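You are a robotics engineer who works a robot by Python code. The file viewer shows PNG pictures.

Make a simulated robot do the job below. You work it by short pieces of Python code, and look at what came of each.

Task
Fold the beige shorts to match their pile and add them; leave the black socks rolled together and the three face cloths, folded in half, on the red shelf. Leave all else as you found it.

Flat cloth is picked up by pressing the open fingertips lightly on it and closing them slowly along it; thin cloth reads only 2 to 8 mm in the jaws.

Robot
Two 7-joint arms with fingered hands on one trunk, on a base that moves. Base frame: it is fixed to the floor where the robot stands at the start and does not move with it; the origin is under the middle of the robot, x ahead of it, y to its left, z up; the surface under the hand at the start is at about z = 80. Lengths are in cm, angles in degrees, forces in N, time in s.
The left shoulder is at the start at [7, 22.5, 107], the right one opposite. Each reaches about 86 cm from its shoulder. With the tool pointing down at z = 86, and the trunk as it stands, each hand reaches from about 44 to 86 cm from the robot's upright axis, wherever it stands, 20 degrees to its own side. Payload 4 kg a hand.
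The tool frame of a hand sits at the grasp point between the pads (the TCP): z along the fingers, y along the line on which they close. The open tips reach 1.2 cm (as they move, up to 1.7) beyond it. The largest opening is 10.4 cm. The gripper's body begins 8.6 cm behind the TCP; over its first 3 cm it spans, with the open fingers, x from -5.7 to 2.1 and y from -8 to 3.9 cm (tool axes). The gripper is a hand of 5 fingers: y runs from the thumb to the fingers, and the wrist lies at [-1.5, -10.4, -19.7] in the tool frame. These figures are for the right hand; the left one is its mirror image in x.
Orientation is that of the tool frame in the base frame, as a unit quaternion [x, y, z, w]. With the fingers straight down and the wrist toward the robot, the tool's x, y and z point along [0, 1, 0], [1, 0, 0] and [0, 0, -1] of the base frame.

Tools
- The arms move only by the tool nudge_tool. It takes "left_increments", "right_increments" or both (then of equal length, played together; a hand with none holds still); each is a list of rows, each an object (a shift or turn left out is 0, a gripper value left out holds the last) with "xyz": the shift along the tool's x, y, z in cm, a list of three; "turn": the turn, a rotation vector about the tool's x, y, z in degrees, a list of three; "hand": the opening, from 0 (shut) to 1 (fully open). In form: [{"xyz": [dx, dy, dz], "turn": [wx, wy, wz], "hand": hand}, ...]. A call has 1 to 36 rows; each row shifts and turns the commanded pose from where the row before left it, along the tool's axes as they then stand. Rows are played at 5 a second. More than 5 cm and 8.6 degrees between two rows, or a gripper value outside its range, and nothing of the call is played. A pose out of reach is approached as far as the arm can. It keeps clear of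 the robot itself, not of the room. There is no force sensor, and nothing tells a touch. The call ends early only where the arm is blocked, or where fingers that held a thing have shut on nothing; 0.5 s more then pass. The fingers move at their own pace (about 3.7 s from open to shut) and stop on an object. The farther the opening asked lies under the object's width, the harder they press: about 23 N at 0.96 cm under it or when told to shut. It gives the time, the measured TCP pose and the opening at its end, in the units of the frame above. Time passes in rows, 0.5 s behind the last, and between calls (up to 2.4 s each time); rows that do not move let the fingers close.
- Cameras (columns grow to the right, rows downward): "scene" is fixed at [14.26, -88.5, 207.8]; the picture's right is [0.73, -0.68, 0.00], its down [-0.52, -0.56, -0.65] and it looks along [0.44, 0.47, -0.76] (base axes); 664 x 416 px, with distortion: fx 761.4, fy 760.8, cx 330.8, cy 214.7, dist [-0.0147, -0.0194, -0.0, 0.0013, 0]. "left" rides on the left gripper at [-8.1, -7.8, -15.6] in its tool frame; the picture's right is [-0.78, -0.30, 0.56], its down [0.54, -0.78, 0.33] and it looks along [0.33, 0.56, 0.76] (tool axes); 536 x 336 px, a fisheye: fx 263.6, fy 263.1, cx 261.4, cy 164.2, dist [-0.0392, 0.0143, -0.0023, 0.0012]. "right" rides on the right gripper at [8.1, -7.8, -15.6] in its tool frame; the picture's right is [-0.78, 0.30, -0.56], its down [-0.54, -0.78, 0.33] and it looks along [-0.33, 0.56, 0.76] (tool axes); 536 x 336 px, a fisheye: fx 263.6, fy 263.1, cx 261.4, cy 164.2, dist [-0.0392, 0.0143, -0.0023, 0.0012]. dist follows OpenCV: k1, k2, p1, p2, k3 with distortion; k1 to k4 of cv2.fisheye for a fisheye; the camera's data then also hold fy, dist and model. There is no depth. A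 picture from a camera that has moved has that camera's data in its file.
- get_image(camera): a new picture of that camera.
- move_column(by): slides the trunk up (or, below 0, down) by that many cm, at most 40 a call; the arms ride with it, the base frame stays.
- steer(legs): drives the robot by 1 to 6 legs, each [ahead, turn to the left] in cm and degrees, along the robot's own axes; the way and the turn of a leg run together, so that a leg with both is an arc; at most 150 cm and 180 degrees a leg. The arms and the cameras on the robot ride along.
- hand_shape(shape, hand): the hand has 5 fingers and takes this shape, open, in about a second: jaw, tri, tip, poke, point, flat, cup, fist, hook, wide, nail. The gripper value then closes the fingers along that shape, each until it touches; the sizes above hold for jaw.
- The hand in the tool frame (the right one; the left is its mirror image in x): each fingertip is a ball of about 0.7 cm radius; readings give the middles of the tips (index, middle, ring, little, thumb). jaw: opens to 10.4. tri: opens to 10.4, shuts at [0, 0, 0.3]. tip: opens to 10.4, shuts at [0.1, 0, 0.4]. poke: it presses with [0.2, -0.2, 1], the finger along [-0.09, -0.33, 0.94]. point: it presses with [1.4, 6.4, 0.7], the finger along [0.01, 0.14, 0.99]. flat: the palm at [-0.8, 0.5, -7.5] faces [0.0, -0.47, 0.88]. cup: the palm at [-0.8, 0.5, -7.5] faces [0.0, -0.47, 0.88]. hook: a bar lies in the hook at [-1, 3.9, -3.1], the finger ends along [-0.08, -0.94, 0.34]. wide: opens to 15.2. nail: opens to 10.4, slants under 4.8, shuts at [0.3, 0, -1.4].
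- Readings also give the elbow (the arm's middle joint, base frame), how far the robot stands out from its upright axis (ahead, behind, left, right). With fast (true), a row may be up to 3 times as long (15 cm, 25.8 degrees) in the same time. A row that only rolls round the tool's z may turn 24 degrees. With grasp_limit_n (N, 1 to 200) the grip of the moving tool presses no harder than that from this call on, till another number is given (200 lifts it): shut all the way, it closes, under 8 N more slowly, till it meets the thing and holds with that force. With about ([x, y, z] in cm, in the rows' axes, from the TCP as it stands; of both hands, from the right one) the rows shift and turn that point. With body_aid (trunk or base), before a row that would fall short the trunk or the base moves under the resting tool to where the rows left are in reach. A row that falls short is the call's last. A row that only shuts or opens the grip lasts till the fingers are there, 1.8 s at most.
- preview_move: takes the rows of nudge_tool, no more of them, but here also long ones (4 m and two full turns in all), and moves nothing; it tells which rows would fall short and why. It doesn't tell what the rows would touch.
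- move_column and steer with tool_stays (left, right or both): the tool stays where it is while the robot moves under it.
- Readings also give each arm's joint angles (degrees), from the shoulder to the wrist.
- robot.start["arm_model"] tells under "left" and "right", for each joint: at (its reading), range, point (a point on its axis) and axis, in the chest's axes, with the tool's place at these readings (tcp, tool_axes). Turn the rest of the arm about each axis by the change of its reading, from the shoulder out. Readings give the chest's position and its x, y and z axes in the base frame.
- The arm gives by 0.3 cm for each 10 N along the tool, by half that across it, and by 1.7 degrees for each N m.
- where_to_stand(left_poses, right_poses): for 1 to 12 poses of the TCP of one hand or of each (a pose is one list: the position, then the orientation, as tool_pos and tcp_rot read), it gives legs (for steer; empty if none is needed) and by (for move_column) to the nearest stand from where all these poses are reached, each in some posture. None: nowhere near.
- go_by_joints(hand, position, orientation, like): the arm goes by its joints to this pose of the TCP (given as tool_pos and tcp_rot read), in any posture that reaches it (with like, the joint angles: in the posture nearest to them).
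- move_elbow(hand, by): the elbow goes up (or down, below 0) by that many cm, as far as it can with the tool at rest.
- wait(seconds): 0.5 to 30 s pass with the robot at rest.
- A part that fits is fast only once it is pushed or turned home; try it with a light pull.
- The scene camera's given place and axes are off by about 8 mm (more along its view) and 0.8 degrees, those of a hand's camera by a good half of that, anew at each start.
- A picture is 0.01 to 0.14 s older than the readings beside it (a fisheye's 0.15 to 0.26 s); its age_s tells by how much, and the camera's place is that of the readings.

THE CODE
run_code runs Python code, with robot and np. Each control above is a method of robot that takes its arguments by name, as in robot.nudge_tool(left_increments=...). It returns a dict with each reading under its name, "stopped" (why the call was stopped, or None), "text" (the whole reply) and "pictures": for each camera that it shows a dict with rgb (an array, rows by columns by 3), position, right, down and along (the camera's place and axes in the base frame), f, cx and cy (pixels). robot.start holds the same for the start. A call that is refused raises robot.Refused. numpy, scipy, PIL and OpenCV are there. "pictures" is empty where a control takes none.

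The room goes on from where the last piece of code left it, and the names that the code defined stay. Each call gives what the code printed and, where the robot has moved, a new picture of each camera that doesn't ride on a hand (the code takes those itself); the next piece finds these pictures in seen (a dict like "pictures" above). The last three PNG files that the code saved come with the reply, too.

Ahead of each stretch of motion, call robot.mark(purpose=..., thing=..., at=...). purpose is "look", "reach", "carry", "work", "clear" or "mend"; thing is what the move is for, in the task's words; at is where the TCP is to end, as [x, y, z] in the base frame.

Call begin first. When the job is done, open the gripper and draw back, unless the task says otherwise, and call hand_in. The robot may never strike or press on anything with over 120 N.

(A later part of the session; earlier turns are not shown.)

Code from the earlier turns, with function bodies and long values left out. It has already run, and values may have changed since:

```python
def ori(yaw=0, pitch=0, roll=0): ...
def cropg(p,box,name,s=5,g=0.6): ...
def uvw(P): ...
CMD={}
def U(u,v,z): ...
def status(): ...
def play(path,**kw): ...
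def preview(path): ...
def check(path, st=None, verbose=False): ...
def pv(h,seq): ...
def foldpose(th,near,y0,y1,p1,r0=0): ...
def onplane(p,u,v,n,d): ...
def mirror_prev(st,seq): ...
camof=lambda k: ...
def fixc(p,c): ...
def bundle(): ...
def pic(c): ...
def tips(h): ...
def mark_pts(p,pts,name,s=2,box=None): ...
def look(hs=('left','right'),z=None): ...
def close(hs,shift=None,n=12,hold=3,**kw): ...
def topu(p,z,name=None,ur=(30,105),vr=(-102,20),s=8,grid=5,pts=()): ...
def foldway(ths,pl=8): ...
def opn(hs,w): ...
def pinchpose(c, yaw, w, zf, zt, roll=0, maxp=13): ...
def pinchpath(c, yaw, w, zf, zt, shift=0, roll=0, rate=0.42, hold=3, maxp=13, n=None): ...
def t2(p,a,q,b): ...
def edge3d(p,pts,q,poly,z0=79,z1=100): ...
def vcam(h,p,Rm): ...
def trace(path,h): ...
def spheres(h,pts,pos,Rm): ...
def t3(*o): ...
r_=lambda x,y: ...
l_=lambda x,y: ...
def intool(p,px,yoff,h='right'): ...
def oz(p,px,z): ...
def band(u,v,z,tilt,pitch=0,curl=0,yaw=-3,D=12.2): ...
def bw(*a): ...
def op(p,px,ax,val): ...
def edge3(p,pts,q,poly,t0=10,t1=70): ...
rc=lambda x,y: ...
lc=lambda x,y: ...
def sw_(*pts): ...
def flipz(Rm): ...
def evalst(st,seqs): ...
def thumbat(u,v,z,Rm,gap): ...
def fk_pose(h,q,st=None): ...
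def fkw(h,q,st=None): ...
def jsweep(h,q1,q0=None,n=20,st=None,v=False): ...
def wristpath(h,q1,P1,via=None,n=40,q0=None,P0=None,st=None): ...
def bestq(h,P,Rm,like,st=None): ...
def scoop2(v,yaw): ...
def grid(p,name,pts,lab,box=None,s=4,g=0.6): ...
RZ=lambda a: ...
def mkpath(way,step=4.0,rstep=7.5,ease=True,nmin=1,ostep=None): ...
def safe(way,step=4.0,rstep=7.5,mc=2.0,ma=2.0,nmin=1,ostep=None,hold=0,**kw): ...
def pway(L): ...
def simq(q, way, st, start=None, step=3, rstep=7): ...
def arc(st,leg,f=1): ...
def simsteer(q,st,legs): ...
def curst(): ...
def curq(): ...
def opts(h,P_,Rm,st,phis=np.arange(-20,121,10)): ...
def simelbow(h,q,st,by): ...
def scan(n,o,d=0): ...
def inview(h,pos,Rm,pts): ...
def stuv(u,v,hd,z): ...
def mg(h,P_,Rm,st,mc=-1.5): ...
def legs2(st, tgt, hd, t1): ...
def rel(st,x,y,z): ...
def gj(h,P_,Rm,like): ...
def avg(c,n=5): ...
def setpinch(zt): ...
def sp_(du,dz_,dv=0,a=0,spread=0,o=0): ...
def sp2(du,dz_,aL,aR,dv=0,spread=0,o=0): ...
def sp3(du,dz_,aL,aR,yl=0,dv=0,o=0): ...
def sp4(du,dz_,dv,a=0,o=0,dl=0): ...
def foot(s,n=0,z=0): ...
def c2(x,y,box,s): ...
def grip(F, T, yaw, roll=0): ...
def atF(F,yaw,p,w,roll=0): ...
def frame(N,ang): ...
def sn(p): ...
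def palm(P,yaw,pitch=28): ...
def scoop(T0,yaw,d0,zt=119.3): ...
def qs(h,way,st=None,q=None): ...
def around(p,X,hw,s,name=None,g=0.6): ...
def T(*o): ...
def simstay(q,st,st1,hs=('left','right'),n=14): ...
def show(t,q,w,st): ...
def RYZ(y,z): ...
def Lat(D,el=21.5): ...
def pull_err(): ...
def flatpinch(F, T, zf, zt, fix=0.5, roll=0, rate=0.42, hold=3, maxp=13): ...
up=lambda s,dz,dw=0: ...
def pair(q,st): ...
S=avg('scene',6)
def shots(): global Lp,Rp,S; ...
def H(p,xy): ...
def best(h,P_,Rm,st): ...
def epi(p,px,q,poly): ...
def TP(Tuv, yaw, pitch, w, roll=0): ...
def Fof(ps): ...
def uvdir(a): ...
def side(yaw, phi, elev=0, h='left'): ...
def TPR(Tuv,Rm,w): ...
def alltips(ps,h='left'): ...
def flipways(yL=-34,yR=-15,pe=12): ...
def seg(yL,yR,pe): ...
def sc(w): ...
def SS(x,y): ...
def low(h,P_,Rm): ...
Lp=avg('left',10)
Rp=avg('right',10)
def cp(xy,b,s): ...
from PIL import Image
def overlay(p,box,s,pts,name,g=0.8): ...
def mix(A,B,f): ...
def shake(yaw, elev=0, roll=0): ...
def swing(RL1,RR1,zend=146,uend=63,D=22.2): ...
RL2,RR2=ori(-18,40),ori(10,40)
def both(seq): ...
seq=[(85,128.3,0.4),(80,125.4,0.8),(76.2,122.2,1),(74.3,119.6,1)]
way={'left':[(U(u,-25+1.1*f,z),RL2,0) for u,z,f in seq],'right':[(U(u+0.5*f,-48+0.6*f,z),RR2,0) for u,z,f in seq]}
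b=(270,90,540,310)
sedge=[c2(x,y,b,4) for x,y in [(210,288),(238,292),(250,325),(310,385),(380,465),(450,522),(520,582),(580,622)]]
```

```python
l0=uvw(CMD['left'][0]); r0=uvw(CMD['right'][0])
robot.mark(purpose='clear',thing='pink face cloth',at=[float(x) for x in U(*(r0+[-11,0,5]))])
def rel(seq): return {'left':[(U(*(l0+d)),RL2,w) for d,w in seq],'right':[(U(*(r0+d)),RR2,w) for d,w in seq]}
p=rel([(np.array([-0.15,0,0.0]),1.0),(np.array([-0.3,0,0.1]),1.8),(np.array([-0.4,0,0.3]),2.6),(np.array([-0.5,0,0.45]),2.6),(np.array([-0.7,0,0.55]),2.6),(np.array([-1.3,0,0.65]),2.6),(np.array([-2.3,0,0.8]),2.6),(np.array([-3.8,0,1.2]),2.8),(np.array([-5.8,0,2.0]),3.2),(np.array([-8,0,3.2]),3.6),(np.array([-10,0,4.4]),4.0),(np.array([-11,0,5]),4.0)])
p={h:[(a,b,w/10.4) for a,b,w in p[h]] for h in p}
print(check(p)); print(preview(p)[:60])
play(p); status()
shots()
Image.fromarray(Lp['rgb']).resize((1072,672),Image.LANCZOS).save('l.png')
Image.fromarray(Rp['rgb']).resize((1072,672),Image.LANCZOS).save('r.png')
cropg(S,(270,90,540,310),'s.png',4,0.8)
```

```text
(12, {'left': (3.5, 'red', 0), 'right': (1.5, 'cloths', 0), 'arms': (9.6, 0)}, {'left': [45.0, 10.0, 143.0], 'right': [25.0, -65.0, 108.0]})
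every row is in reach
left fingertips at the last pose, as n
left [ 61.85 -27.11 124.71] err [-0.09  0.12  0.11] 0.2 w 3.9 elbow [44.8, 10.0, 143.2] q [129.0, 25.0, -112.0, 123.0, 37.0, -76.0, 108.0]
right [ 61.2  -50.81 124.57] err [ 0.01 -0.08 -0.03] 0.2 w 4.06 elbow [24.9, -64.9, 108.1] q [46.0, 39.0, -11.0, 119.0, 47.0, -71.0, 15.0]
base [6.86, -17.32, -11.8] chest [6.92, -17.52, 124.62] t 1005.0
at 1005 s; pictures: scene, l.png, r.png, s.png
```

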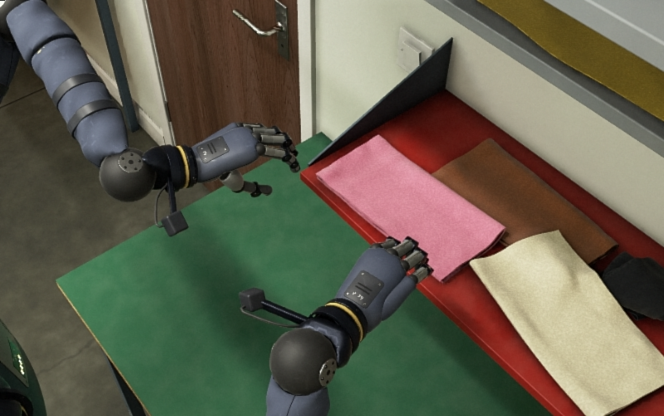

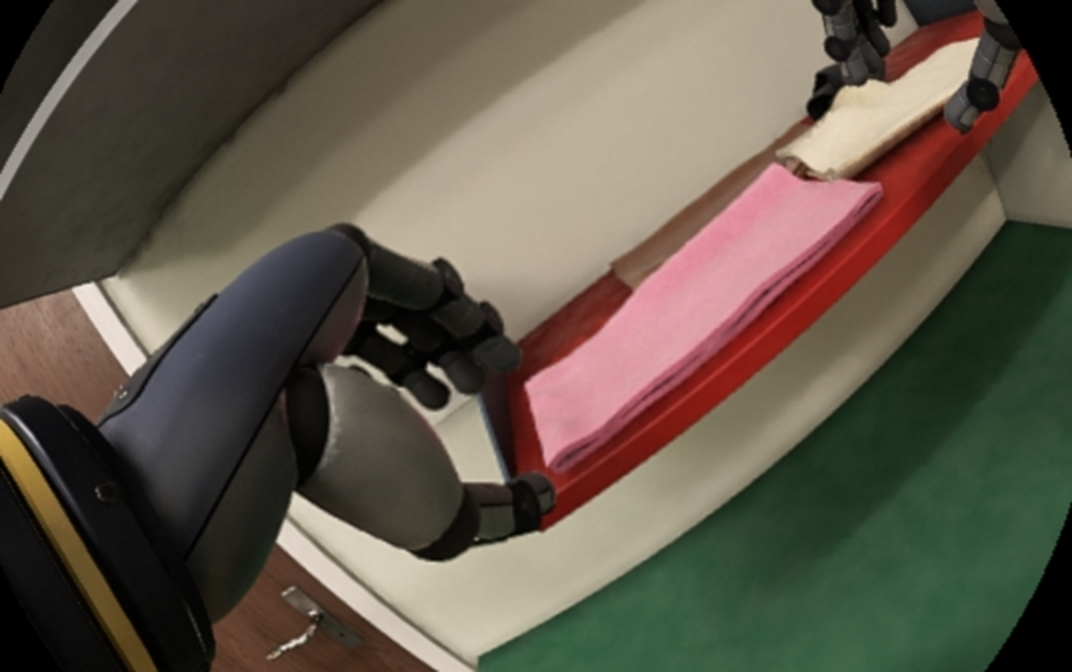

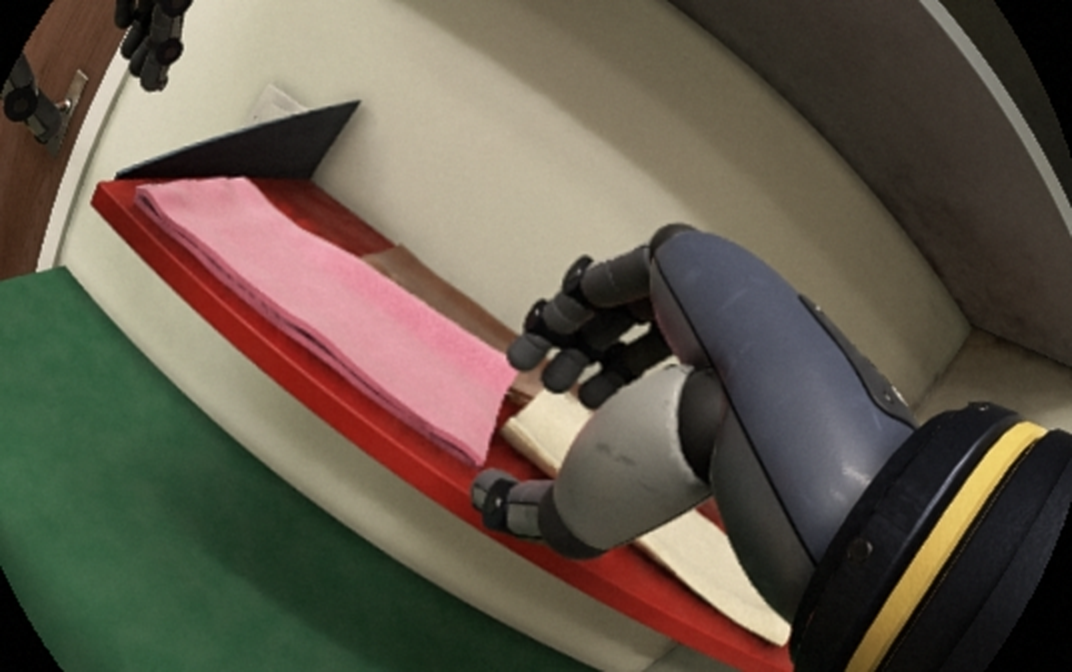

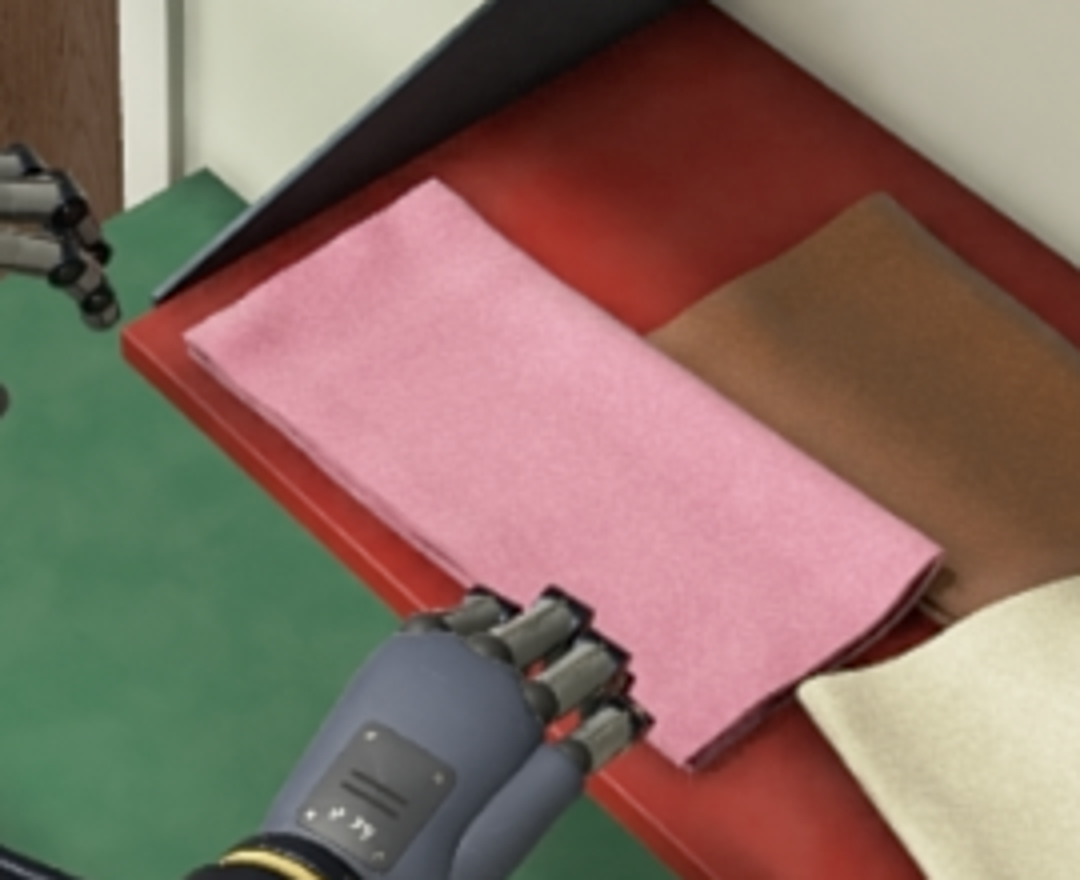

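```python
way={'left':[(U(59,-22,126),ori(-22,30),10.4)],'right':[(U(59,-47,126),ori(10,30),10.4)]}
robot.mark(purpose='clear',thing='pink face cloth',at=[float(x) for x in way['right'][-1][0]])
safe(way,step=3,rstep=5,mc=2,ma=2,ostep=1.0)
shots()
Image.fromarray(S['rgb']).resize((1328,832),Image.LANCZOS).save('s.png')
topu(S,117.8,'t.png',(66,105),(-85,-15),14)
Image.fromarray(Lp['rgb']).resize((1072,672),Image.LANCZOS).save('l.png')
```

```text
(8, {'left': (13.3, 'red', 0), 'right': (5.3, 'sideshelf', 7), 'arms': (9.7, 0)}, {'left': [42.0, 14.0, 145.0], 'right': [26.0, -67.0, 112.0]})
left [ 57.69 -25.04 126.08] err [-0.06  0.07  0.08] 0.3 w 9.91 elbow [42.4, 13.6, 144.7] q [134.0, 31.0, -108.0, 126.0, 55.0, -70.0, 98.0]
right [ 56.5  -50.22 125.99] err [ 0.08 -0.15 -0.01] 0.2 w 10.22 elbow [25.7, -66.6, 111.9] q [54.0, 42.0, -12.0, 122.0, 55.0, -86.0, 21.0]
base [6.86, -17.32, -11.8] chest [6.93, -17.54, 124.65] t 1007.0
at 1007 s; pictures: scene, s.png, t.png, l.png
```

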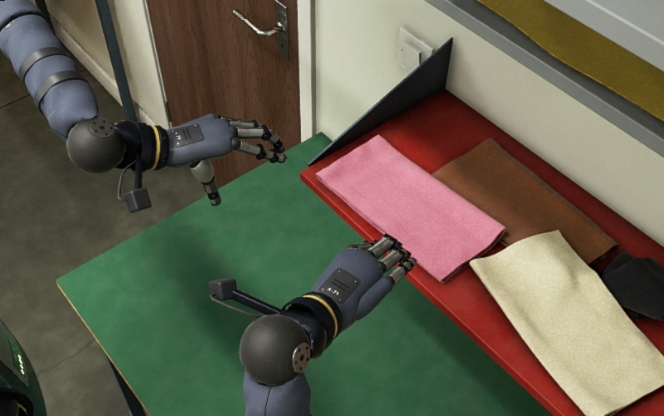

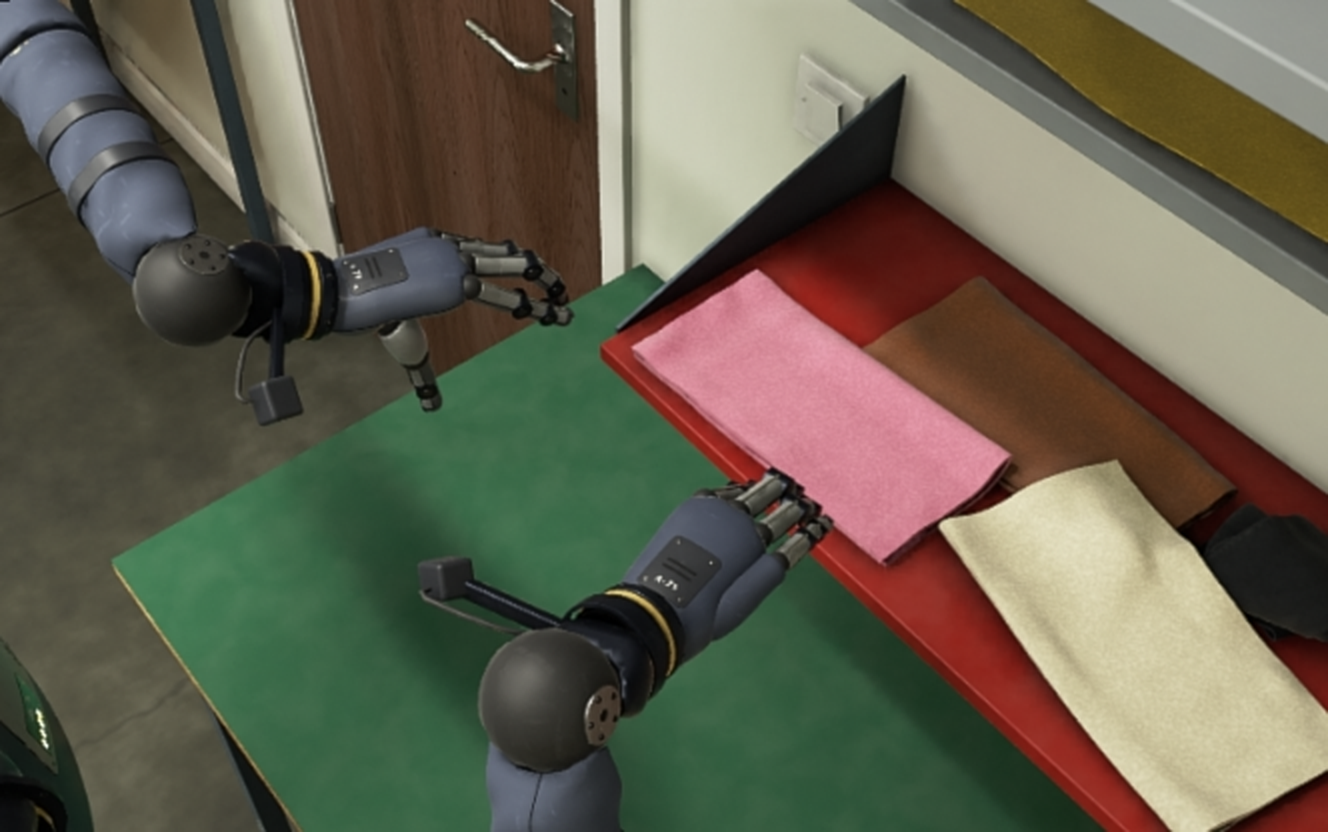

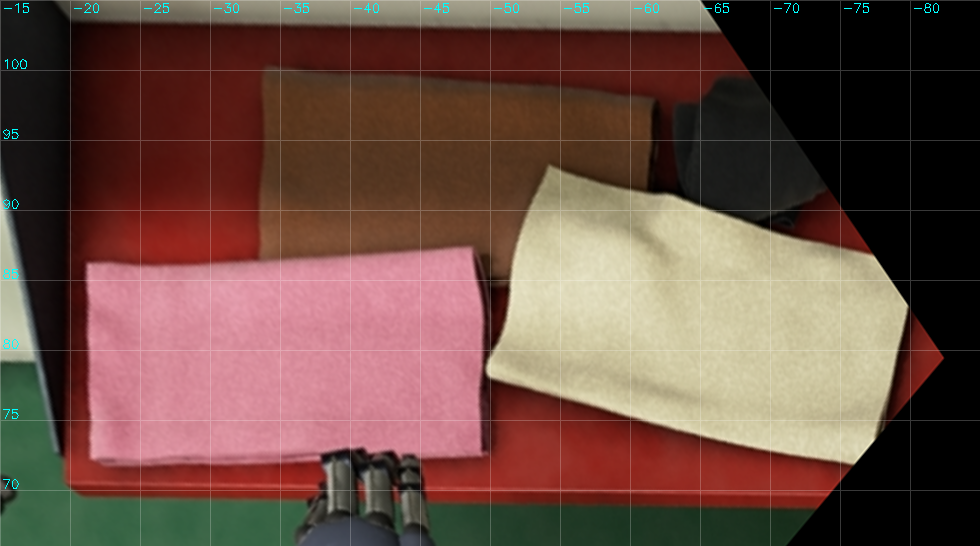

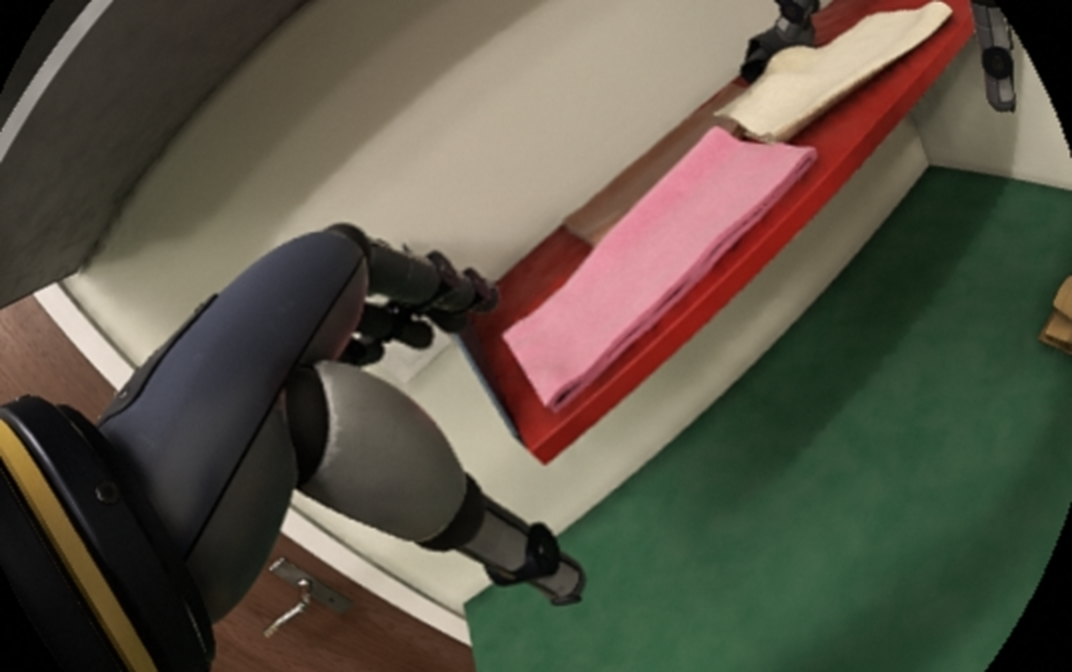

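Request:
hand_in()

```text
Handed in.
```

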